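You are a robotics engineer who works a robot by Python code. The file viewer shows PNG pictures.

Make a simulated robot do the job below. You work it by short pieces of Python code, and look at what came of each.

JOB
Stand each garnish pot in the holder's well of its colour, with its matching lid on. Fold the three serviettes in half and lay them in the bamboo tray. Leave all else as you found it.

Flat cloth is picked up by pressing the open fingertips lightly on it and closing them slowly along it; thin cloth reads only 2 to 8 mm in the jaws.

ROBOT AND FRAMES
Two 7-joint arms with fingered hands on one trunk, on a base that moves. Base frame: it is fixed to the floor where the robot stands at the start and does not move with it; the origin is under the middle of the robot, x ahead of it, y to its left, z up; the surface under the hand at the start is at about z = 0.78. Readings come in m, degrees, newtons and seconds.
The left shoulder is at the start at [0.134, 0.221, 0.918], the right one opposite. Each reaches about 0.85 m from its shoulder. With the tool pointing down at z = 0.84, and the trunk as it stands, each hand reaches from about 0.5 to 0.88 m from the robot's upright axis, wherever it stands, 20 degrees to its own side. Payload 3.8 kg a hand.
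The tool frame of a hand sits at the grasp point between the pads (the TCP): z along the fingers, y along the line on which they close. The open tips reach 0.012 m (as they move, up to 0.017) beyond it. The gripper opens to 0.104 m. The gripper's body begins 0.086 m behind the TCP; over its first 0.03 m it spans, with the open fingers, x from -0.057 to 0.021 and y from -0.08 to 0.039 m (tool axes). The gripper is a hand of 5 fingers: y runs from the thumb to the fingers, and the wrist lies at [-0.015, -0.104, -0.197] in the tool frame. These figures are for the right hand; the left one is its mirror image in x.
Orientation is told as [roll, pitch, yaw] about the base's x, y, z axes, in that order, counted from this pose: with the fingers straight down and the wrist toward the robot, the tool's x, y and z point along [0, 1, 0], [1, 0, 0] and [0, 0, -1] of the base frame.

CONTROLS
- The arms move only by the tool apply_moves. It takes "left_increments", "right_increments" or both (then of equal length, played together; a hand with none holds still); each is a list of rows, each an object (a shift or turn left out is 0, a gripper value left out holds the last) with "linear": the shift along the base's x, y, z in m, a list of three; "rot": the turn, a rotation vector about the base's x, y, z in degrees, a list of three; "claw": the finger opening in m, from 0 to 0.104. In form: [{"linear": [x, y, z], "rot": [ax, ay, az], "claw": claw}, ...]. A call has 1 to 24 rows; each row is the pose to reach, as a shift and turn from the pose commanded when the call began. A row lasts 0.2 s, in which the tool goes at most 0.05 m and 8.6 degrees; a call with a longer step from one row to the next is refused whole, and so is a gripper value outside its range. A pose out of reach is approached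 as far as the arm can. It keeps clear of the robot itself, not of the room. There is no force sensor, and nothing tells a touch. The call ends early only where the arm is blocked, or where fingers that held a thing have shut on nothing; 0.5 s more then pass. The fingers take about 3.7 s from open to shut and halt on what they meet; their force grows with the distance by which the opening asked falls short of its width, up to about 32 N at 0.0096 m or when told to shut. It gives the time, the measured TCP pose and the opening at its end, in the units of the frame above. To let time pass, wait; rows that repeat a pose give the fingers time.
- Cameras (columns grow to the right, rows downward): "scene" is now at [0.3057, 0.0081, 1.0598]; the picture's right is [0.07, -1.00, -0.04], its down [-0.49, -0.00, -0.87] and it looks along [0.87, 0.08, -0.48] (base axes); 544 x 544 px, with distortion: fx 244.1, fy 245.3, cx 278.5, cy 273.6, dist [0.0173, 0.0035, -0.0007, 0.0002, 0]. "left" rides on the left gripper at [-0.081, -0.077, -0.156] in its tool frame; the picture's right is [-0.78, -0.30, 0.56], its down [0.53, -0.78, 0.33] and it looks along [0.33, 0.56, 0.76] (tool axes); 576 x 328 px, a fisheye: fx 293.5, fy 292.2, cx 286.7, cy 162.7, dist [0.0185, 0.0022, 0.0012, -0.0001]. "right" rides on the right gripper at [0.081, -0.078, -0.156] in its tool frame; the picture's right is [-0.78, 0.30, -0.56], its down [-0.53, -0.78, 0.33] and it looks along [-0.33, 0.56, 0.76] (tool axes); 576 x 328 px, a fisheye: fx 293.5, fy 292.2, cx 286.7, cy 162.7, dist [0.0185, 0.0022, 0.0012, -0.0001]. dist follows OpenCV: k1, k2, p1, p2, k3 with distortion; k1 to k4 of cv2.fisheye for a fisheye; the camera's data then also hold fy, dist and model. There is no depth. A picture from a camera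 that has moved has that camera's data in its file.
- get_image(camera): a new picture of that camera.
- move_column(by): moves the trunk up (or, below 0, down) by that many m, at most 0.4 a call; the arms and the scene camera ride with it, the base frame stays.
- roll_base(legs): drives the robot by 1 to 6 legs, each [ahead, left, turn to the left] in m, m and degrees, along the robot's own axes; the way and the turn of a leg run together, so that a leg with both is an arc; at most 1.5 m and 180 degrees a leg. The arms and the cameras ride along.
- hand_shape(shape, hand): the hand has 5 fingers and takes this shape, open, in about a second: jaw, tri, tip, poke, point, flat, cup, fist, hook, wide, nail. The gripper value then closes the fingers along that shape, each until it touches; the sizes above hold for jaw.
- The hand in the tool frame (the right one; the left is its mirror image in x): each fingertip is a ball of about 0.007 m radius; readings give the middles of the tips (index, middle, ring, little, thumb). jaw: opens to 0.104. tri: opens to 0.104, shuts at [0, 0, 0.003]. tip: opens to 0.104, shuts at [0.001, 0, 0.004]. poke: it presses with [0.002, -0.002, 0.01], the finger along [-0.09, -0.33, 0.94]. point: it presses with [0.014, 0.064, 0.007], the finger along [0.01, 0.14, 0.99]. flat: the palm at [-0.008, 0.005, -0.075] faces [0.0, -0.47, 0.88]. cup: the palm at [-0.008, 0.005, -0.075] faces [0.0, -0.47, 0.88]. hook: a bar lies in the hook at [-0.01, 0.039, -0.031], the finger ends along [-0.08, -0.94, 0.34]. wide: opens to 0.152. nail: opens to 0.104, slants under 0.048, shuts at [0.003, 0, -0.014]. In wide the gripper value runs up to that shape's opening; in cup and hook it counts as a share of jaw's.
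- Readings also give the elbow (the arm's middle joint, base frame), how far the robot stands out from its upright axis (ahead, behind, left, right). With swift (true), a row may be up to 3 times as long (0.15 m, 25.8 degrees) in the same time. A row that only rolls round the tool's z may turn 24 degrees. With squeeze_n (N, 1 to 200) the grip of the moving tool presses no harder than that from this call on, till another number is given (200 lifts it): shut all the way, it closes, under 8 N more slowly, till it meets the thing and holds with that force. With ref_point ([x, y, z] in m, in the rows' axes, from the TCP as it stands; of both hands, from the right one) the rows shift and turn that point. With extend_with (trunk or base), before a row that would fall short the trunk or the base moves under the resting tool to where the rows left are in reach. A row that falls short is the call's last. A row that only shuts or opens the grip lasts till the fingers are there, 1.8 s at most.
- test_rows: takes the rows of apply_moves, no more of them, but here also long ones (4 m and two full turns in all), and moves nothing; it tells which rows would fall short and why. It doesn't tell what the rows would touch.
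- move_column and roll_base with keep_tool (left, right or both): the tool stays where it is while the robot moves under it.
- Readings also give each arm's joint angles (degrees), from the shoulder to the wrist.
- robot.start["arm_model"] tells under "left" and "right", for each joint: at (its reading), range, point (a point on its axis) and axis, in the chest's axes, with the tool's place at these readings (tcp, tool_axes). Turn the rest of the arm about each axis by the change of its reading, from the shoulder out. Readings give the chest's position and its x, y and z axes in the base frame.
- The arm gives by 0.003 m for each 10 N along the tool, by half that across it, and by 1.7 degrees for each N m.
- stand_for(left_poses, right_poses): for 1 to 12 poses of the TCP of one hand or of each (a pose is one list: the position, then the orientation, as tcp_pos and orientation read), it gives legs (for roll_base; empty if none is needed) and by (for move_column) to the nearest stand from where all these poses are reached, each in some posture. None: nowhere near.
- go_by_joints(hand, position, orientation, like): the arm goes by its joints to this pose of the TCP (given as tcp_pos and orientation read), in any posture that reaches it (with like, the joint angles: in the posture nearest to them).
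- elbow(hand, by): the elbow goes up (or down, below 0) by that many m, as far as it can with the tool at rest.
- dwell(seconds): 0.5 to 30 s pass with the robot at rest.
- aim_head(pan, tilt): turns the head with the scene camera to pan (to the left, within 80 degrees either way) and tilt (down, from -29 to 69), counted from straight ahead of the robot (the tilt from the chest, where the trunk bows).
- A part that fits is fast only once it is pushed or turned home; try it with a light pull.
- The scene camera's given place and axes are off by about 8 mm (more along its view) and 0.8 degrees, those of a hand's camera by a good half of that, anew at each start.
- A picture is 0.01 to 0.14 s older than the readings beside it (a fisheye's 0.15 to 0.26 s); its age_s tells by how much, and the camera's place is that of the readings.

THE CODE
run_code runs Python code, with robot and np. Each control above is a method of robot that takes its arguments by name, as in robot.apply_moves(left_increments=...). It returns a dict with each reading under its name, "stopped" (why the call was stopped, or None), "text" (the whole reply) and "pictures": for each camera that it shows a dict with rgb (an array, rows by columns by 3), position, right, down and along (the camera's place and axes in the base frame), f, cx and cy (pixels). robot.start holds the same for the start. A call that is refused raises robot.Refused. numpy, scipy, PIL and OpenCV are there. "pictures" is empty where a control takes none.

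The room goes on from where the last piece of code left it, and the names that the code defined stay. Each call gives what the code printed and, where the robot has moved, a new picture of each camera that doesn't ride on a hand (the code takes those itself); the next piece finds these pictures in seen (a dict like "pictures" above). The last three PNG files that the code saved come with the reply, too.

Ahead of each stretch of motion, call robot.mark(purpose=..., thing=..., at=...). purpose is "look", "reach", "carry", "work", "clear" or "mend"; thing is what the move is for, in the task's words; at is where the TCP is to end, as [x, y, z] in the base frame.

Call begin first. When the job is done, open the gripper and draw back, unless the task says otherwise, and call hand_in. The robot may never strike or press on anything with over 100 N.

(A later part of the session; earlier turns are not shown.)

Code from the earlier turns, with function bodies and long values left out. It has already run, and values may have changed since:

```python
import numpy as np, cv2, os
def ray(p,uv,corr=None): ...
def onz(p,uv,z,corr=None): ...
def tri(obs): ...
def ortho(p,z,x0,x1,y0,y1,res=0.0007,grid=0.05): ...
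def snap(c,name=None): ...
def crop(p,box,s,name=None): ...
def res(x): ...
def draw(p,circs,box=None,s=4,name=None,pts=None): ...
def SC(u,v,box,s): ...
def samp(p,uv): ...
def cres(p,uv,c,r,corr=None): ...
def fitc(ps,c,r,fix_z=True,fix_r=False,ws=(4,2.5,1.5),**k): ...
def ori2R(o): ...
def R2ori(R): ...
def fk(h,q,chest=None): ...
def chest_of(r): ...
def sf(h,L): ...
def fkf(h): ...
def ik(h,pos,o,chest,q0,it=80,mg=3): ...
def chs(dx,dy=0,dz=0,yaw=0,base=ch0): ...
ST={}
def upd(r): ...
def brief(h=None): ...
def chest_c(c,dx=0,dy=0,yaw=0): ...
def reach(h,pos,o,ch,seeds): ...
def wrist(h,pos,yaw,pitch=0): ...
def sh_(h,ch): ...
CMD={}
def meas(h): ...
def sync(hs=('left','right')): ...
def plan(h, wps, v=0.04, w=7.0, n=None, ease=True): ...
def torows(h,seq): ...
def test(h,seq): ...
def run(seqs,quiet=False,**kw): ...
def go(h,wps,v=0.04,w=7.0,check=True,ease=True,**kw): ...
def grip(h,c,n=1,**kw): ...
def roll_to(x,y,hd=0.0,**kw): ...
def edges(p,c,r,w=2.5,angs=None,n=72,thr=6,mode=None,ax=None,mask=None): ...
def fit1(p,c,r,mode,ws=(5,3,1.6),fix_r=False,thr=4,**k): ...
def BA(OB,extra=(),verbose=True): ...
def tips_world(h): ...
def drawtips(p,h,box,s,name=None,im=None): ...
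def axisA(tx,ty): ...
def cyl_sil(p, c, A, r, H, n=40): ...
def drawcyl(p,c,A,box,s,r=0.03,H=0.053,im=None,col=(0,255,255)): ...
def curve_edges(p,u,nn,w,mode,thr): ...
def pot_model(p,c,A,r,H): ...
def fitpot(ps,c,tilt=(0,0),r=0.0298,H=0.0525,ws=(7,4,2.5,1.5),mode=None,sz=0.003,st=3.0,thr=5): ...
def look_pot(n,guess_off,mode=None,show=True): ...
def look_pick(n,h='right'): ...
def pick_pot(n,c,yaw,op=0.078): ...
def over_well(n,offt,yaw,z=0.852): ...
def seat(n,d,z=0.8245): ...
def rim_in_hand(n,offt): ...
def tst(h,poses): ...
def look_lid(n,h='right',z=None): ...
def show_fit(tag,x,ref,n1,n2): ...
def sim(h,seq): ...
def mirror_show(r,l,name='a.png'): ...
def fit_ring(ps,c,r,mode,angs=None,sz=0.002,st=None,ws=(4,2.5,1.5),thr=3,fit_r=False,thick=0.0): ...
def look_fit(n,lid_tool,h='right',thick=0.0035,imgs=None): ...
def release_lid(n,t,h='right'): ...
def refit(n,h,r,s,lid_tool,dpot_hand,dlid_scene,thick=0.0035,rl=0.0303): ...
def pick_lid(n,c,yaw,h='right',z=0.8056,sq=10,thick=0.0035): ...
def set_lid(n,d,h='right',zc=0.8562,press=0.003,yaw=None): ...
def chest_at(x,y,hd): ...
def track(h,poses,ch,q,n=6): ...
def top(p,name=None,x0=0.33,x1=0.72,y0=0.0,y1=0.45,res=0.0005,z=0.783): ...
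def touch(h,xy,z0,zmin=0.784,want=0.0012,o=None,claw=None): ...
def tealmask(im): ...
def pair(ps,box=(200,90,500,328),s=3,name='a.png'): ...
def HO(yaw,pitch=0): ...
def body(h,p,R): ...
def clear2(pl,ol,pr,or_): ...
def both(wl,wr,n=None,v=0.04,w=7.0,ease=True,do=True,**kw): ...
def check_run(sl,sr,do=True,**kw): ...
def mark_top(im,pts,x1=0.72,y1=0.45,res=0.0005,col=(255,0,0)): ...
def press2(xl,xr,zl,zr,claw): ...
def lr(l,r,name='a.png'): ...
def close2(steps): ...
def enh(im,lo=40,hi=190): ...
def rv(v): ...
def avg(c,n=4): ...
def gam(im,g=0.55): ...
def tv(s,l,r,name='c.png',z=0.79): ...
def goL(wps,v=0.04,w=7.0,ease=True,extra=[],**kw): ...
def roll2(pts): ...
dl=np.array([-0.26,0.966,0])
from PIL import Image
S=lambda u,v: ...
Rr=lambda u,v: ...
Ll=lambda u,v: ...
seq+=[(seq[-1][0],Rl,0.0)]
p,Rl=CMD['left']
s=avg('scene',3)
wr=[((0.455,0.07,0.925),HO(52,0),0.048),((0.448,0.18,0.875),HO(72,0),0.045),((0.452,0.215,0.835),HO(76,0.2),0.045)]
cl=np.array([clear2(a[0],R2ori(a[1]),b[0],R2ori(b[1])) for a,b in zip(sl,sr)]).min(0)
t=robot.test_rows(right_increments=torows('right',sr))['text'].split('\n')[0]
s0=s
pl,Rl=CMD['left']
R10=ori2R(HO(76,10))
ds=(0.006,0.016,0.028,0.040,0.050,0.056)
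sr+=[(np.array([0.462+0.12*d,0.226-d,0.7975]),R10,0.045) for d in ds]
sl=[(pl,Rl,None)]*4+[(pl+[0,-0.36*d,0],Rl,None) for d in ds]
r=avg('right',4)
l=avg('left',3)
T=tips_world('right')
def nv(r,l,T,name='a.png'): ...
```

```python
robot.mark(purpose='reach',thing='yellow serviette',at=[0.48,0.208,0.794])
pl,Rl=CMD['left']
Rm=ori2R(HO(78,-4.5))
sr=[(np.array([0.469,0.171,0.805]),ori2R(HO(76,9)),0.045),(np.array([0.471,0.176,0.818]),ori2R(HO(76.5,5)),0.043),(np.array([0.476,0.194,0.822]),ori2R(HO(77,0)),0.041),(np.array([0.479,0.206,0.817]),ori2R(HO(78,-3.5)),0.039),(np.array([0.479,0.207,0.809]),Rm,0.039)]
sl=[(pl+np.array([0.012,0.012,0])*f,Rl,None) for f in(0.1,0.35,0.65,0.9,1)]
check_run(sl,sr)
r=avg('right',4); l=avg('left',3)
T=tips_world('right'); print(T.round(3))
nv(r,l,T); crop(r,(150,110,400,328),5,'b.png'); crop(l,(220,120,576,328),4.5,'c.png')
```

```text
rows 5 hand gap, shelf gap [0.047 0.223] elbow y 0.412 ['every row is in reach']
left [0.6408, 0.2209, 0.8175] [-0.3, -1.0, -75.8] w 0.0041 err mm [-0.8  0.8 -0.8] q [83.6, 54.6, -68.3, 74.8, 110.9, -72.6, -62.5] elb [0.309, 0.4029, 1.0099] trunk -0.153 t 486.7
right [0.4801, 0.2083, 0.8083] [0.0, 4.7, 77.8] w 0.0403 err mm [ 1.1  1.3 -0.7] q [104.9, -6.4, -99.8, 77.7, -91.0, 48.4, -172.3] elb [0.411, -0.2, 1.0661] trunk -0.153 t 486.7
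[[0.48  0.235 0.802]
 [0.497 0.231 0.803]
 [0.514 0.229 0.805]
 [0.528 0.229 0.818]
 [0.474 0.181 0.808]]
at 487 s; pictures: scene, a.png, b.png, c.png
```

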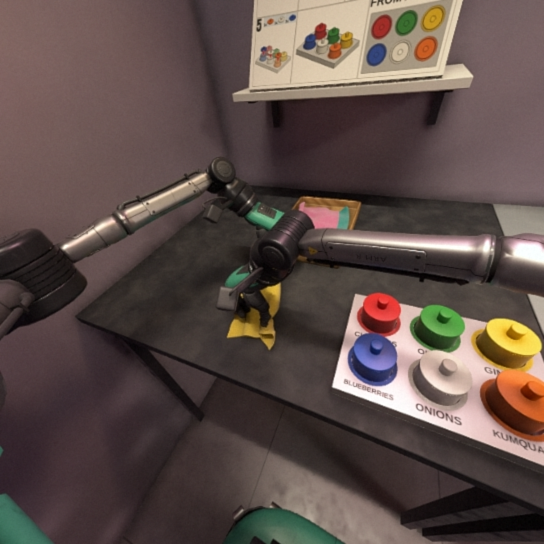

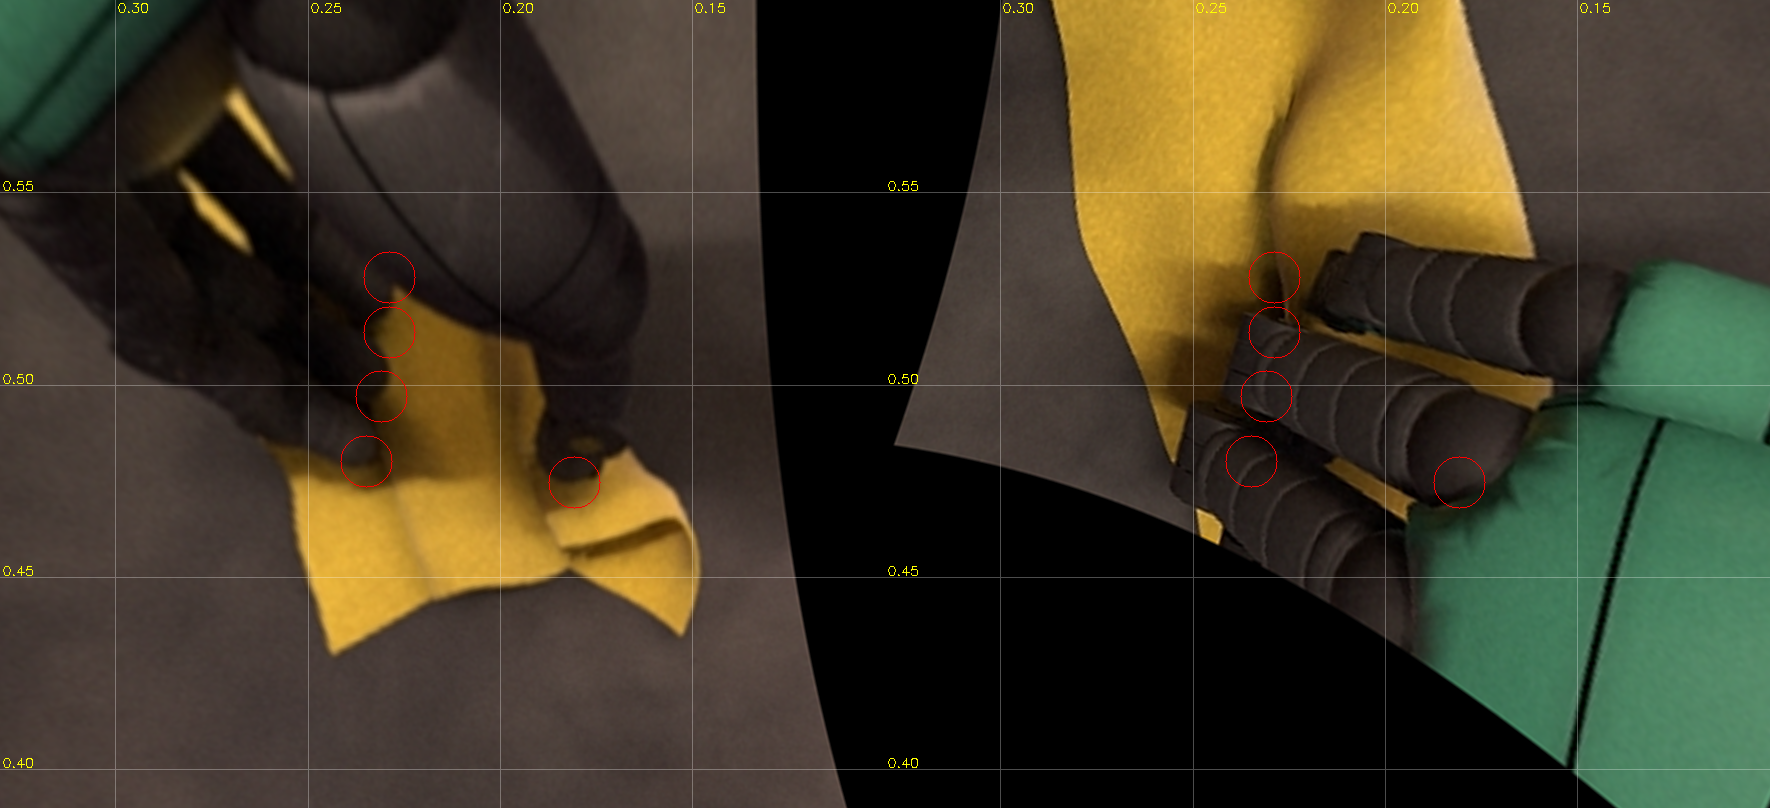

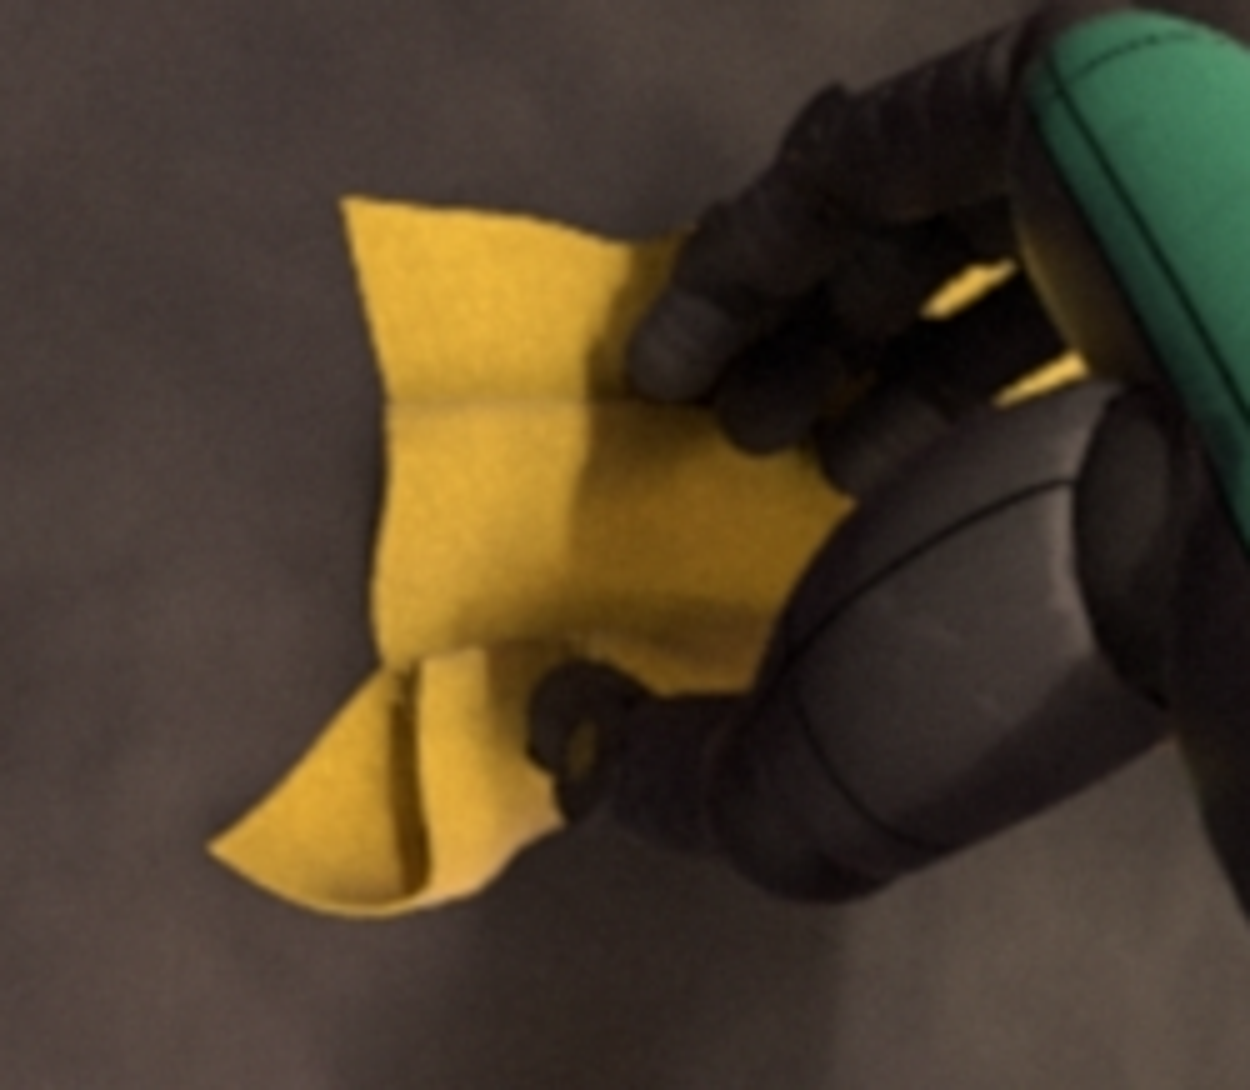

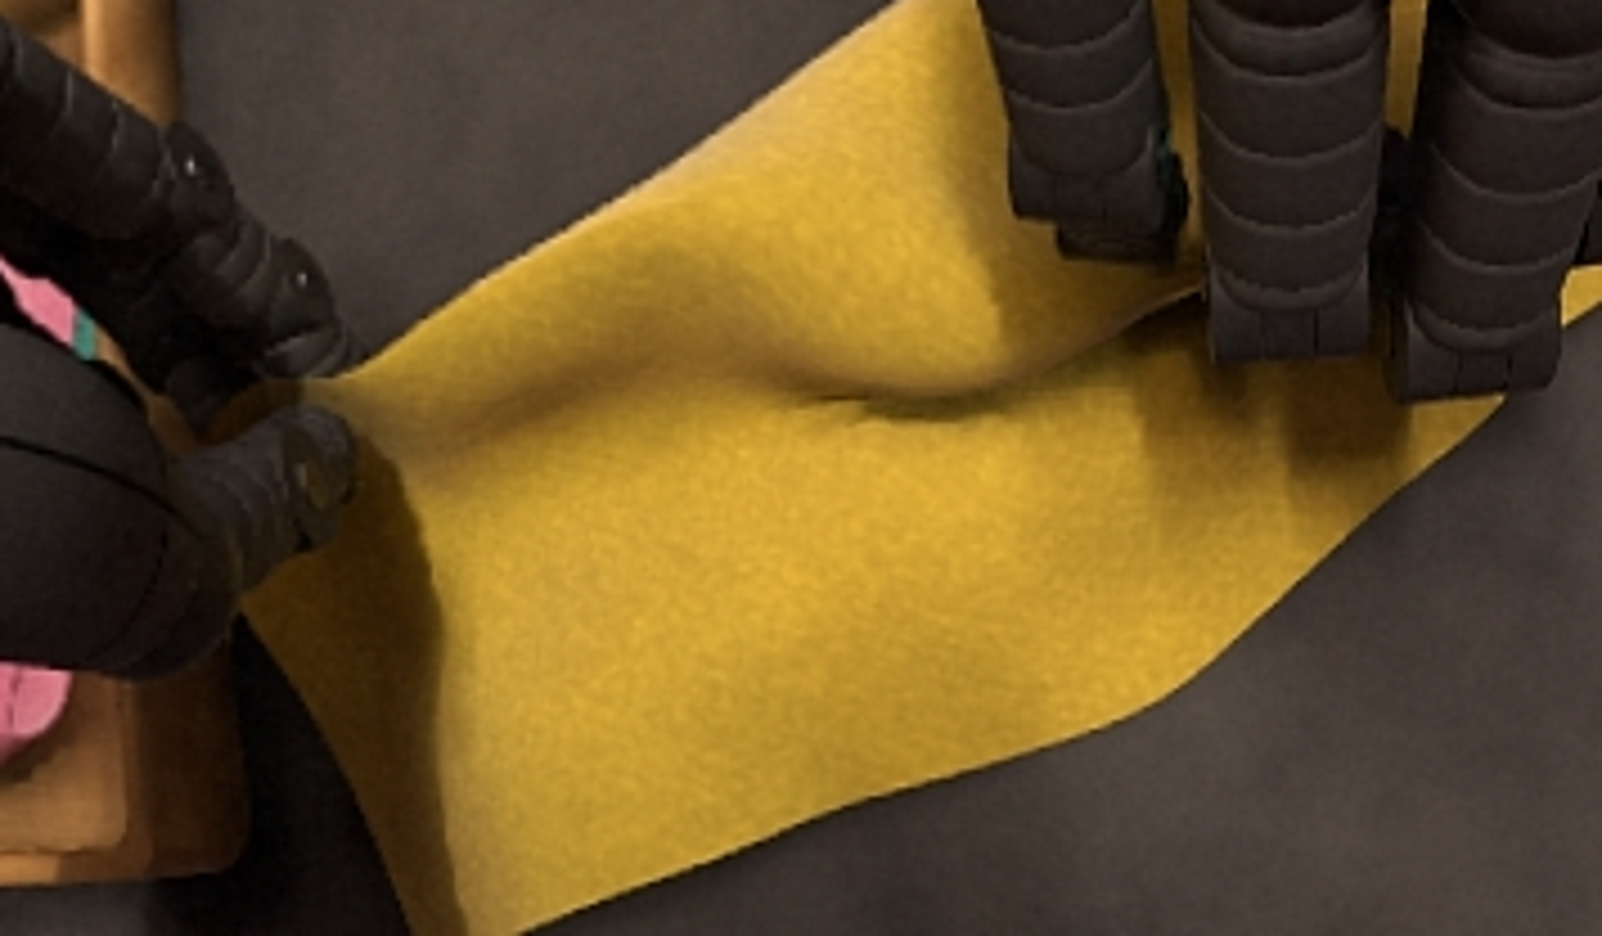

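```python
r=avg('right',8); s=avg('scene',8)
im=Image.fromarray(r['rgb']).crop((180,135,300,305)).resize((840,1190),Image.LANCZOS).rotate(90,expand=True); im.save('a.png')
crop(s,(218,305,290,358),16,'b.png')
print(r['position'],s['position'])
```

```text
[0.3865 0.1616 0.9705] [0.2394 0.002  1.196 ]
at 487 s; pictures: a.png, b.png
```

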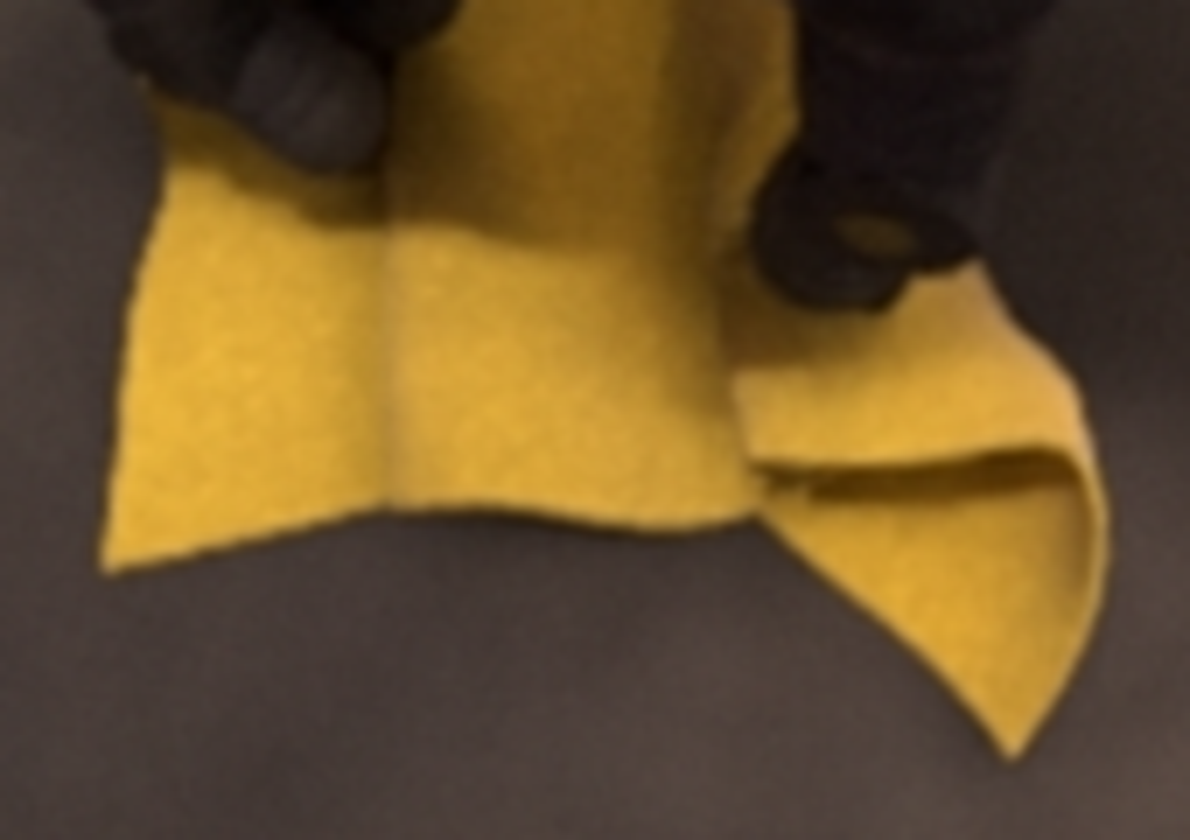

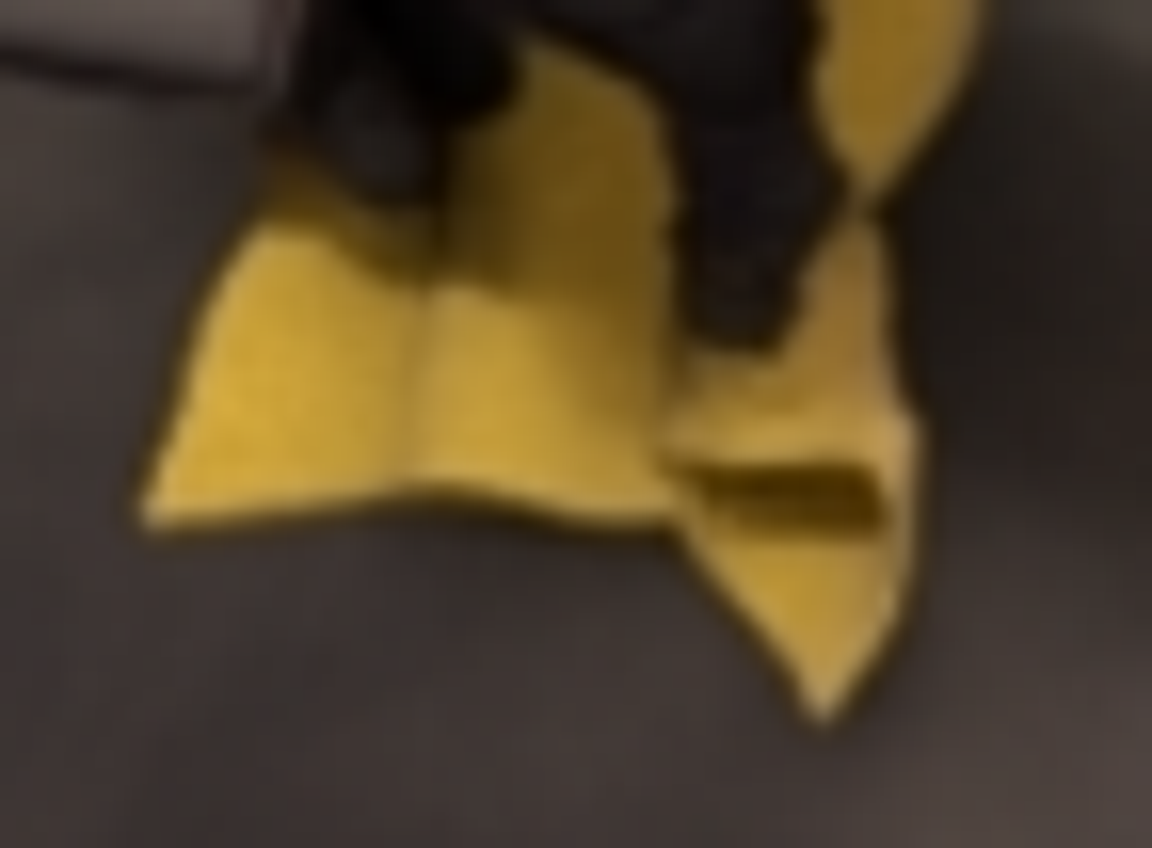

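```python
robot.mark(purpose='reach',thing='yellow serviette',at=[0.481,0.2195,0.794])
Rm=ori2R(HO(79,-4.5))
seq=[(np.array(p),Rm,0.039) for p in((0.479,0.208,0.816),(0.480,0.216,0.817),(0.481,0.2195,0.809),(0.481,0.2195,0.800),(0.481,0.2195,0.7955),(0.481,0.2195,0.7942))]
print(robot.test_rows(right_increments=torows('right',seq))['text'].split('\n')[0])
run({'right':seq},squeeze_n=12)
r=avg('right',6); l=avg('left',3); s=avg('scene',6)
T=tips_world('right'); print(T.round(4))
nv(r,l,T); Image.fromarray(r['rgb']).crop((180,135,330,305)).resize((1050,1190),Image.LANCZOS).rotate(90,expand=True).save('b.png'); crop(s,(218,300,290,358),14,'c.png')
```

```text
right hand would fall short: row 1, 2, 3, 4, 5, 6 (row 1: joint 7 at its end (1 is at the shoulder); short by 0.006 m and 1.0 degrees; another posture of the arm reaches the last pose; with extend_with the robot looks for a place from which the rows are in reach)
right [0.48, 0.2078, 0.8094] [-0.1, 4.6, 77.7] w 0.0403 err mm [ -1.  -11.7  15.2] q [106.8, -6.7, -102.0, 77.8, -88.6, 46.4, -172.2] elb [0.41, -0.1991, 1.0769] trunk -0.153 t 487.1
[[0.4799 0.2342 0.8035]
 [0.4968 0.2302 0.8045]
 [0.5135 0.2282 0.8062]
 [0.5278 0.2281 0.819 ]
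 [0.4743 0.1803 0.809 ]]
at 487 s; pictures: scene, a.png, b.png, c.png
```

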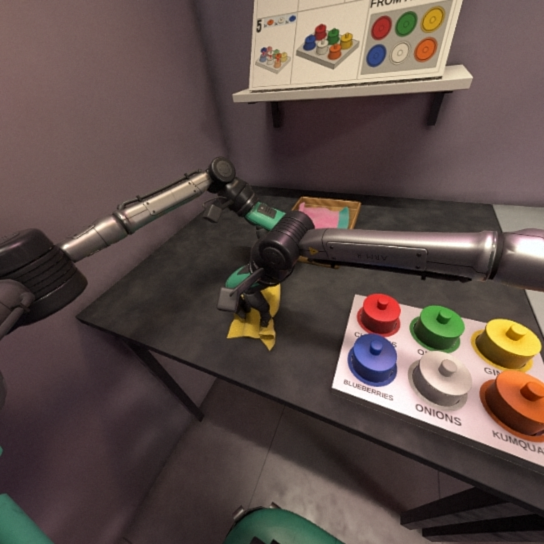

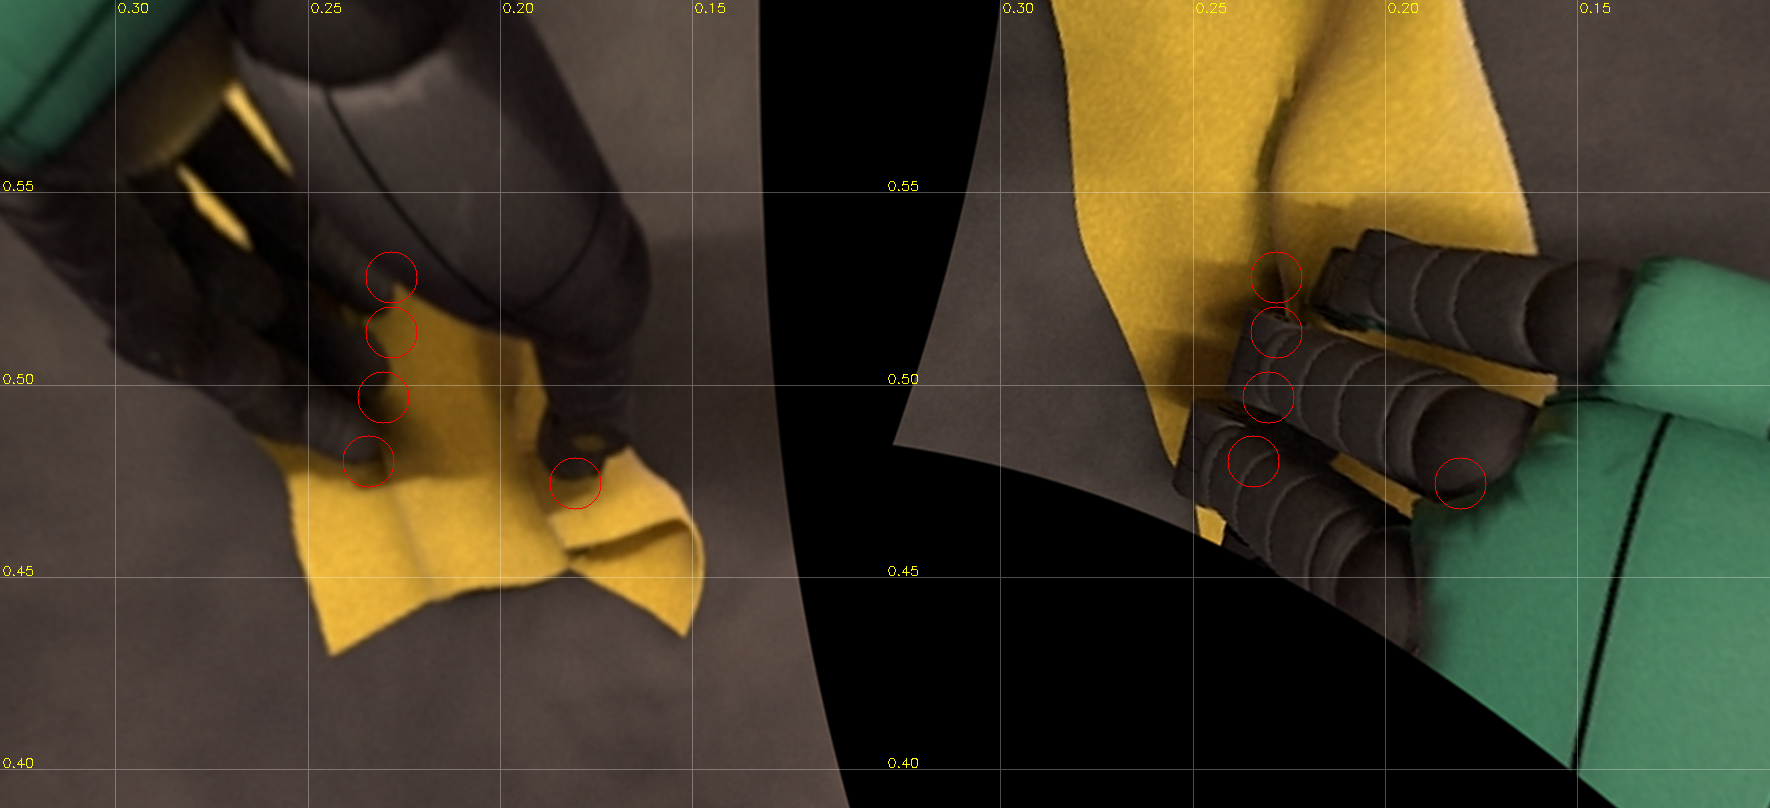

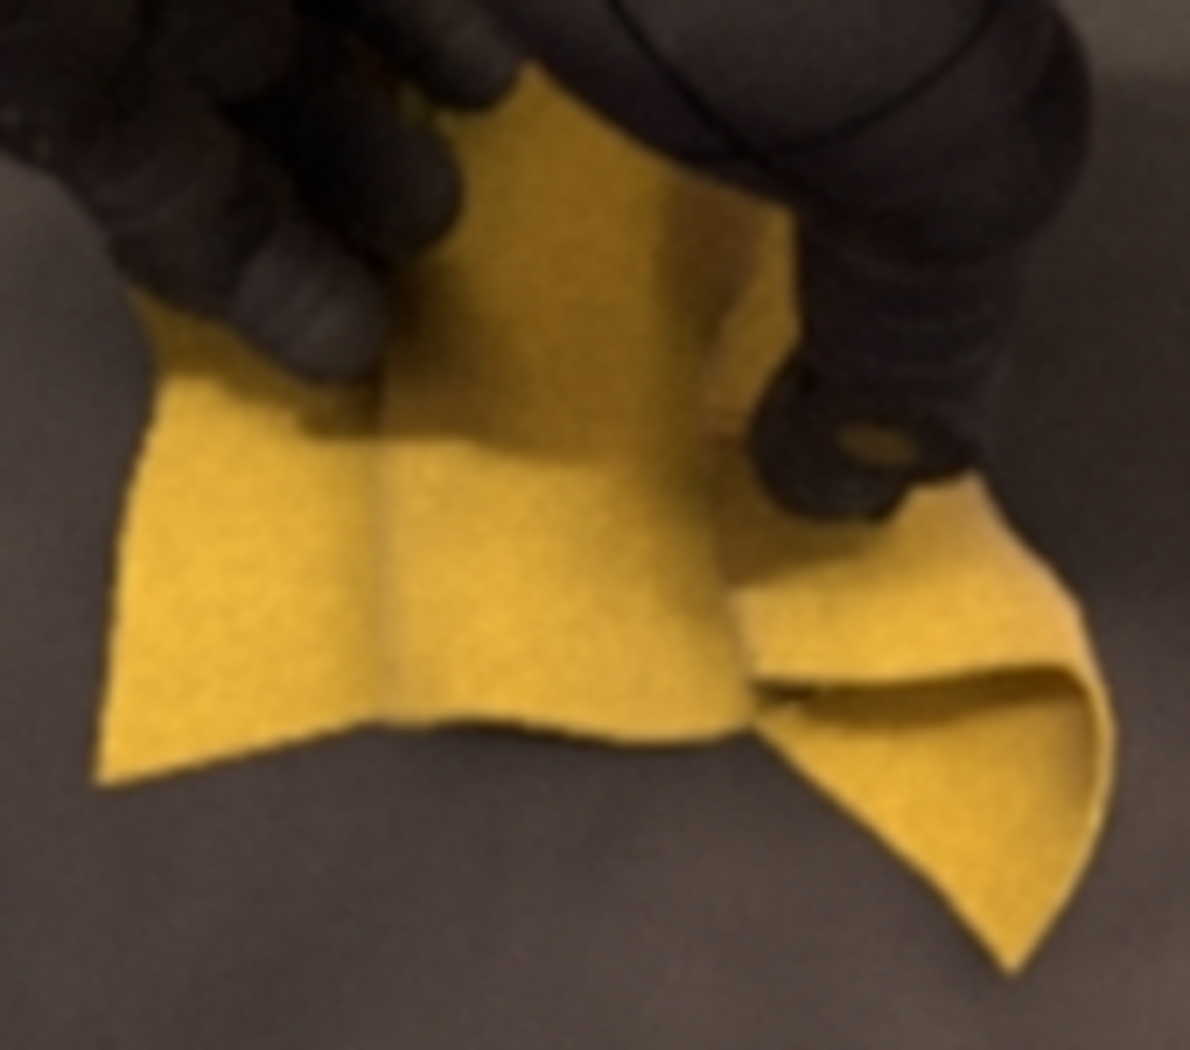

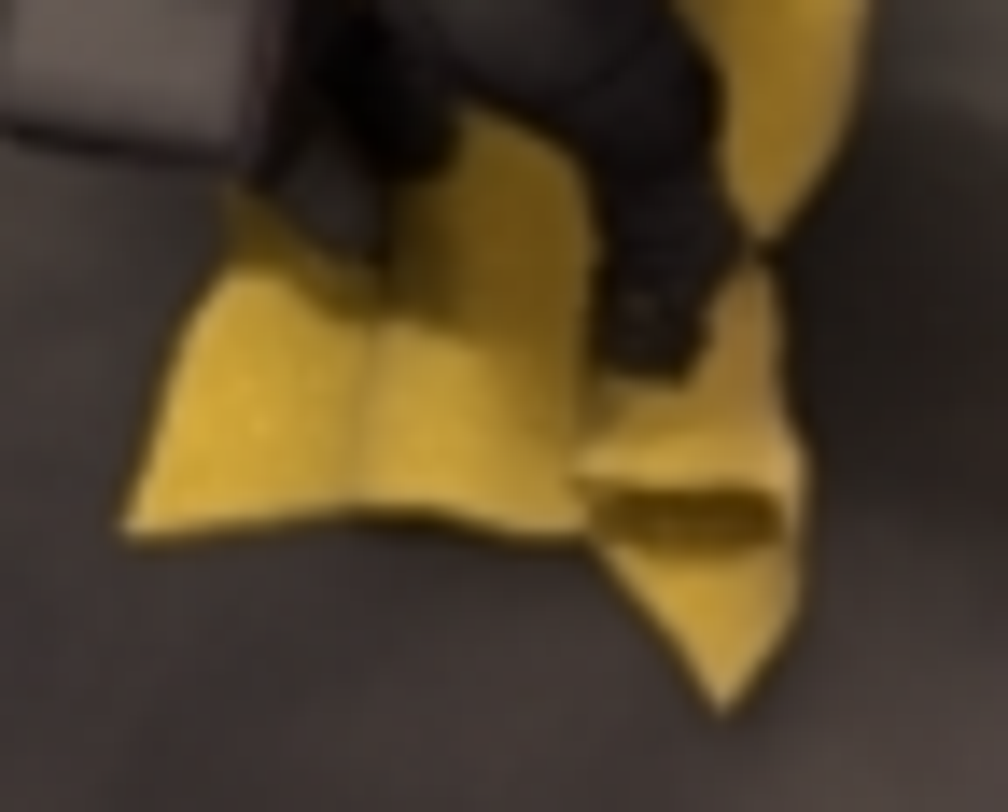

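```python
sync(('right',)); ST['right_claw']=0.039
def runR(seq,**kw):
    t=robot.test_rows(right_increments=torows('right',seq))['text'].split('\n')[0]; print(t); assert 'every row' in t
    cl=np.array([clear2(CMD['left'][0],R2ori(CMD['left'][1]),b[0],R2ori(b[1])) for b in seq]).min(0); assert cl[0]>0.005,cl
    return run({'right':seq},**kw)
robot.mark(purpose='reach',thing='yellow serviette',at=[0.481,0.2195,0.794])
Rm=ori2R(HO(74,-4))
seq=[(np.array([0.479,0.208,0.816]),ori2R(HO(75.5,-4)),0.039)]+[(np.array(p),Rm,0.039) for p in((0.480,0.216,0.817),(0.482,0.2195,0.809),(0.482,0.2195,0.800),(0.482,0.2195,0.7955),(0.482,0.2195,0.7943))]
runR(seq,squeeze_n=12)
r=avg('right',6); l=avg('left',3); s=avg('scene',6)
T=tips_world('right'); print(T.round(4))
def rv(r,name='b.png'): Image.fromarray(r['rgb']).crop((180,135,330,305)).resize((1050,1190),Image.LANCZOS).rotate(90,expand=True).save(name)
nv(r,l,T); rv(r); crop(s,(218,300,290,358),14,'c.png')
```

```text
every row is in reach
right [0.4823, 0.2198, 0.7948] [-0.1, 4.0, 74.3] w 0.0403 err mm [0.3 0.3 0.5] q [98.2, -7.9, -95.4, 75.6, -100.9, 51.6, -167.9] elb [0.407, -0.1921, 1.035] trunk -0.153 t 488.7
[[0.4838 0.2462 0.7892]
 [0.5004 0.2412 0.7901]
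 [0.517  0.2382 0.7919]
 [0.5312 0.2372 0.8047]
 [0.475  0.1926 0.7941]]
at 489 s; pictures: scene, a.png, b.png, c.png
```

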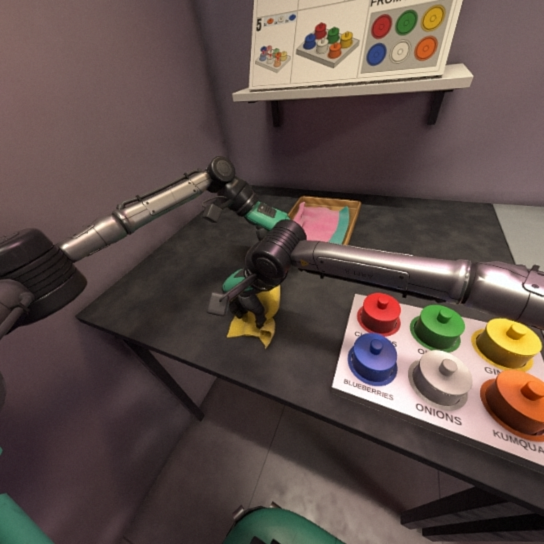

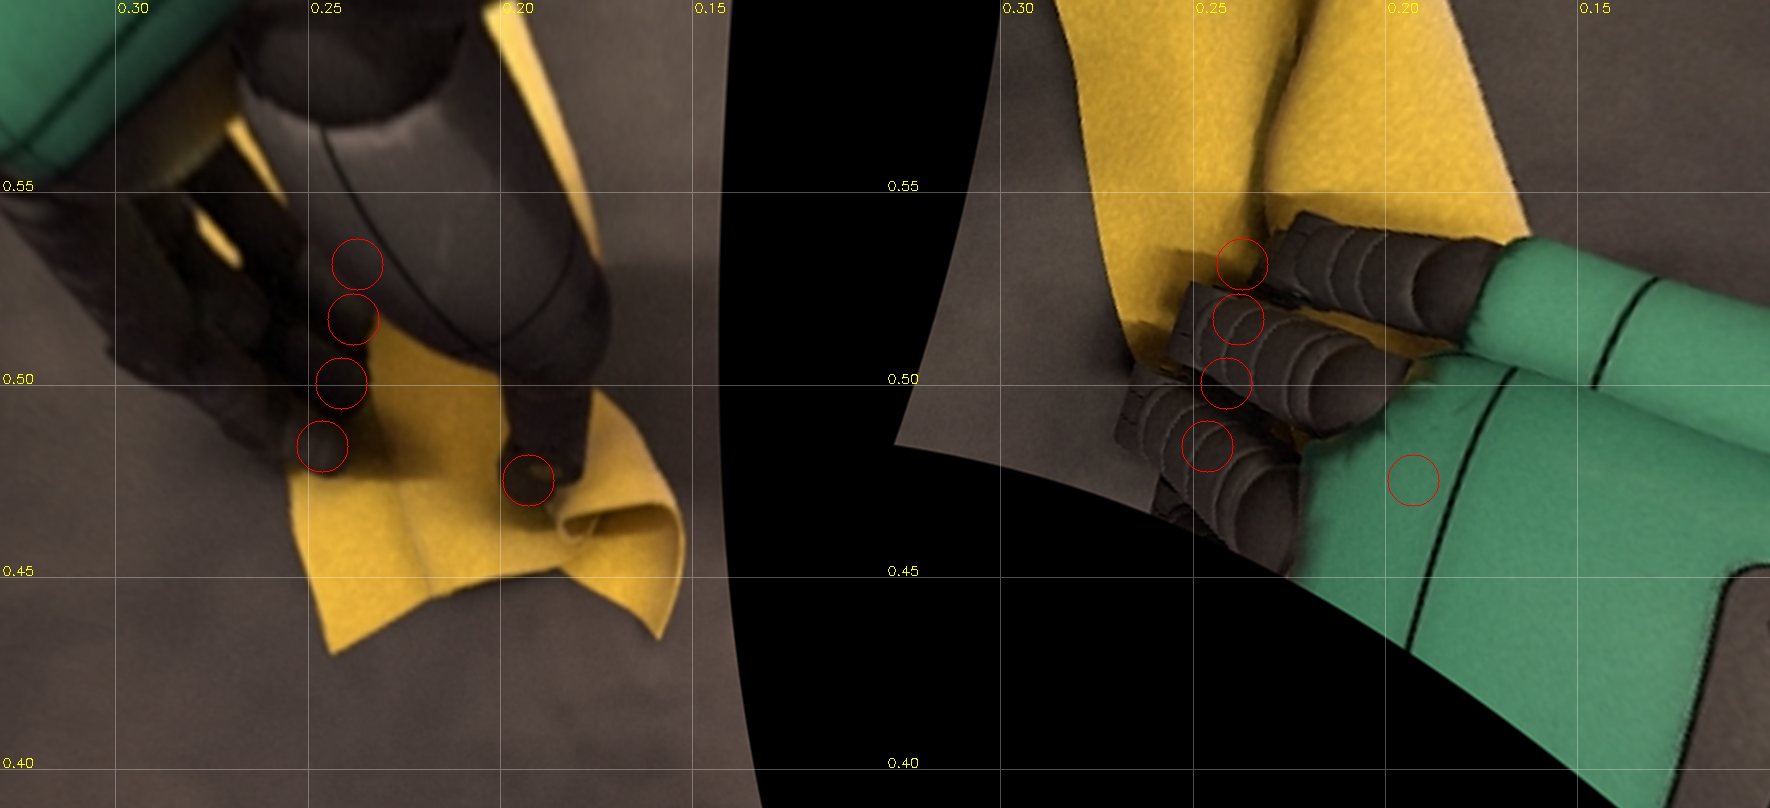

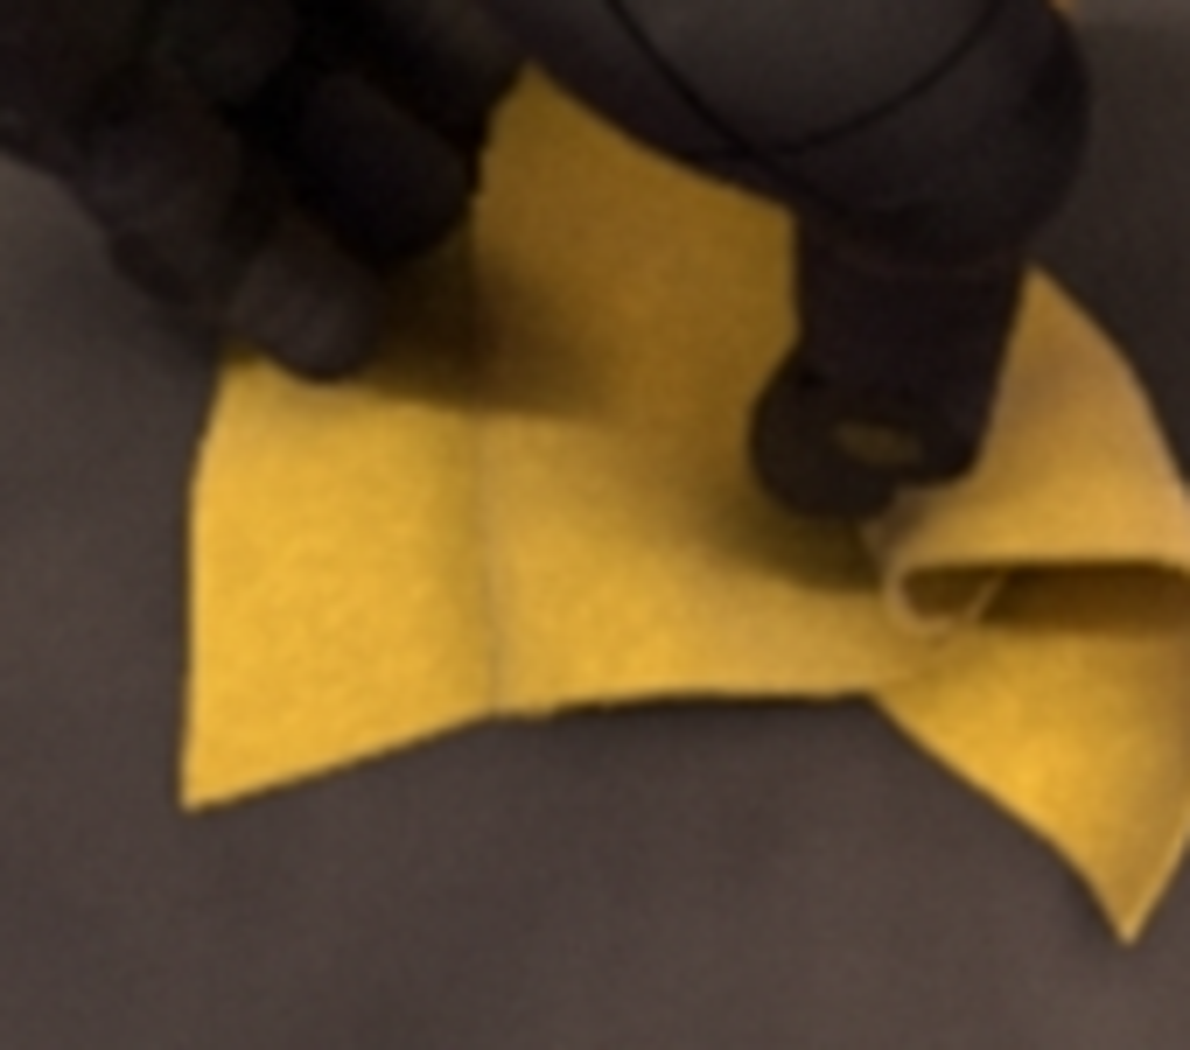

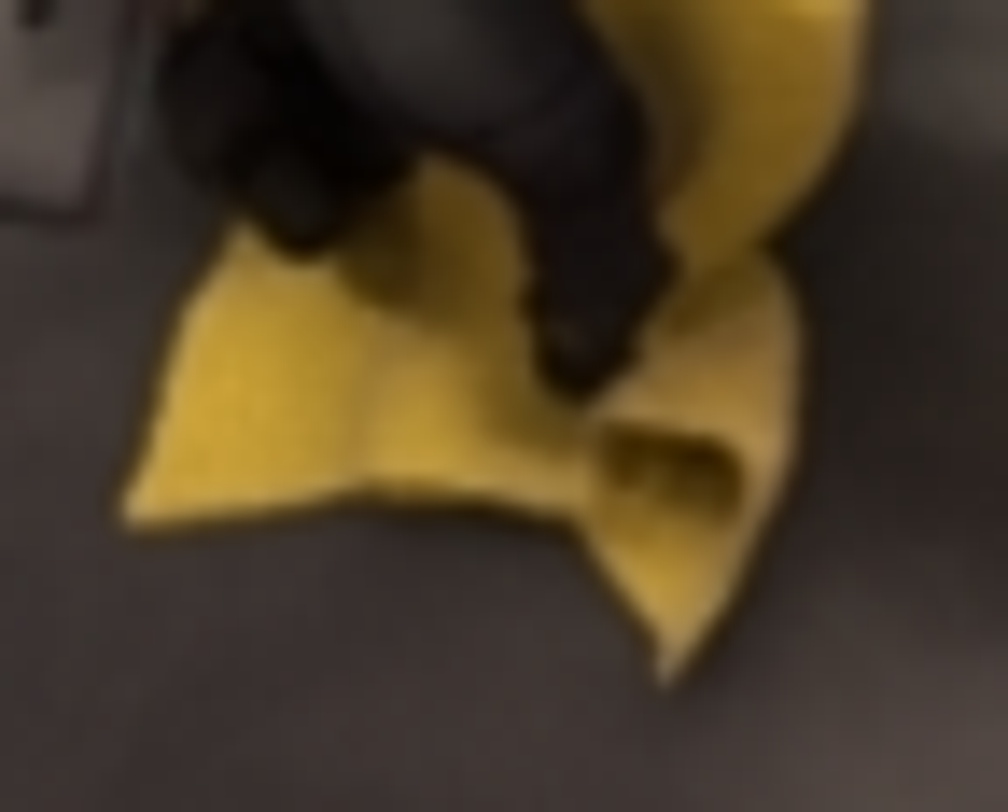

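```python
robot.mark(purpose='reach',thing='yellow serviette',at=[0.478,0.207,0.795])
p,Rm=CMD['right']; yt=Rm[:,1]
cs=(0.035,0.031,0.027,0.023,0.019,0.015)
seq=[(p-yt*0.47*(0.039-c)+[0,0,-0.0002*(i+1)],Rm,c) for i,c in enumerate(cs)]
runR(seq,squeeze_n=12)
r=avg('right',6); l=avg('left',3); s=avg('scene',6)
T=tips_world('right'); print(T.round(4))
nv(r,l,T); rv(r); crop(s,(218,300,290,358),14,'c.png')
```

```text
every row is in reach
right [0.479, 0.2093, 0.7938] [0.0, 4.0, 74.3] w 0.0132 err mm [ 0.1  0.6 -0.1] q [96.8, -5.5, -94.3, 78.7, -103.2, 52.7, -167.0] elb [0.4091, -0.2039, 1.029] trunk -0.153 t 490.4
[[0.4752 0.2183 0.7909]
 [0.4923 0.217  0.792 ]
 [0.5082 0.211  0.7928]
 [0.5232 0.2093 0.8043]
 [0.4781 0.2075 0.7947]]
at 491 s; pictures: scene, a.png, b.png, c.png
```

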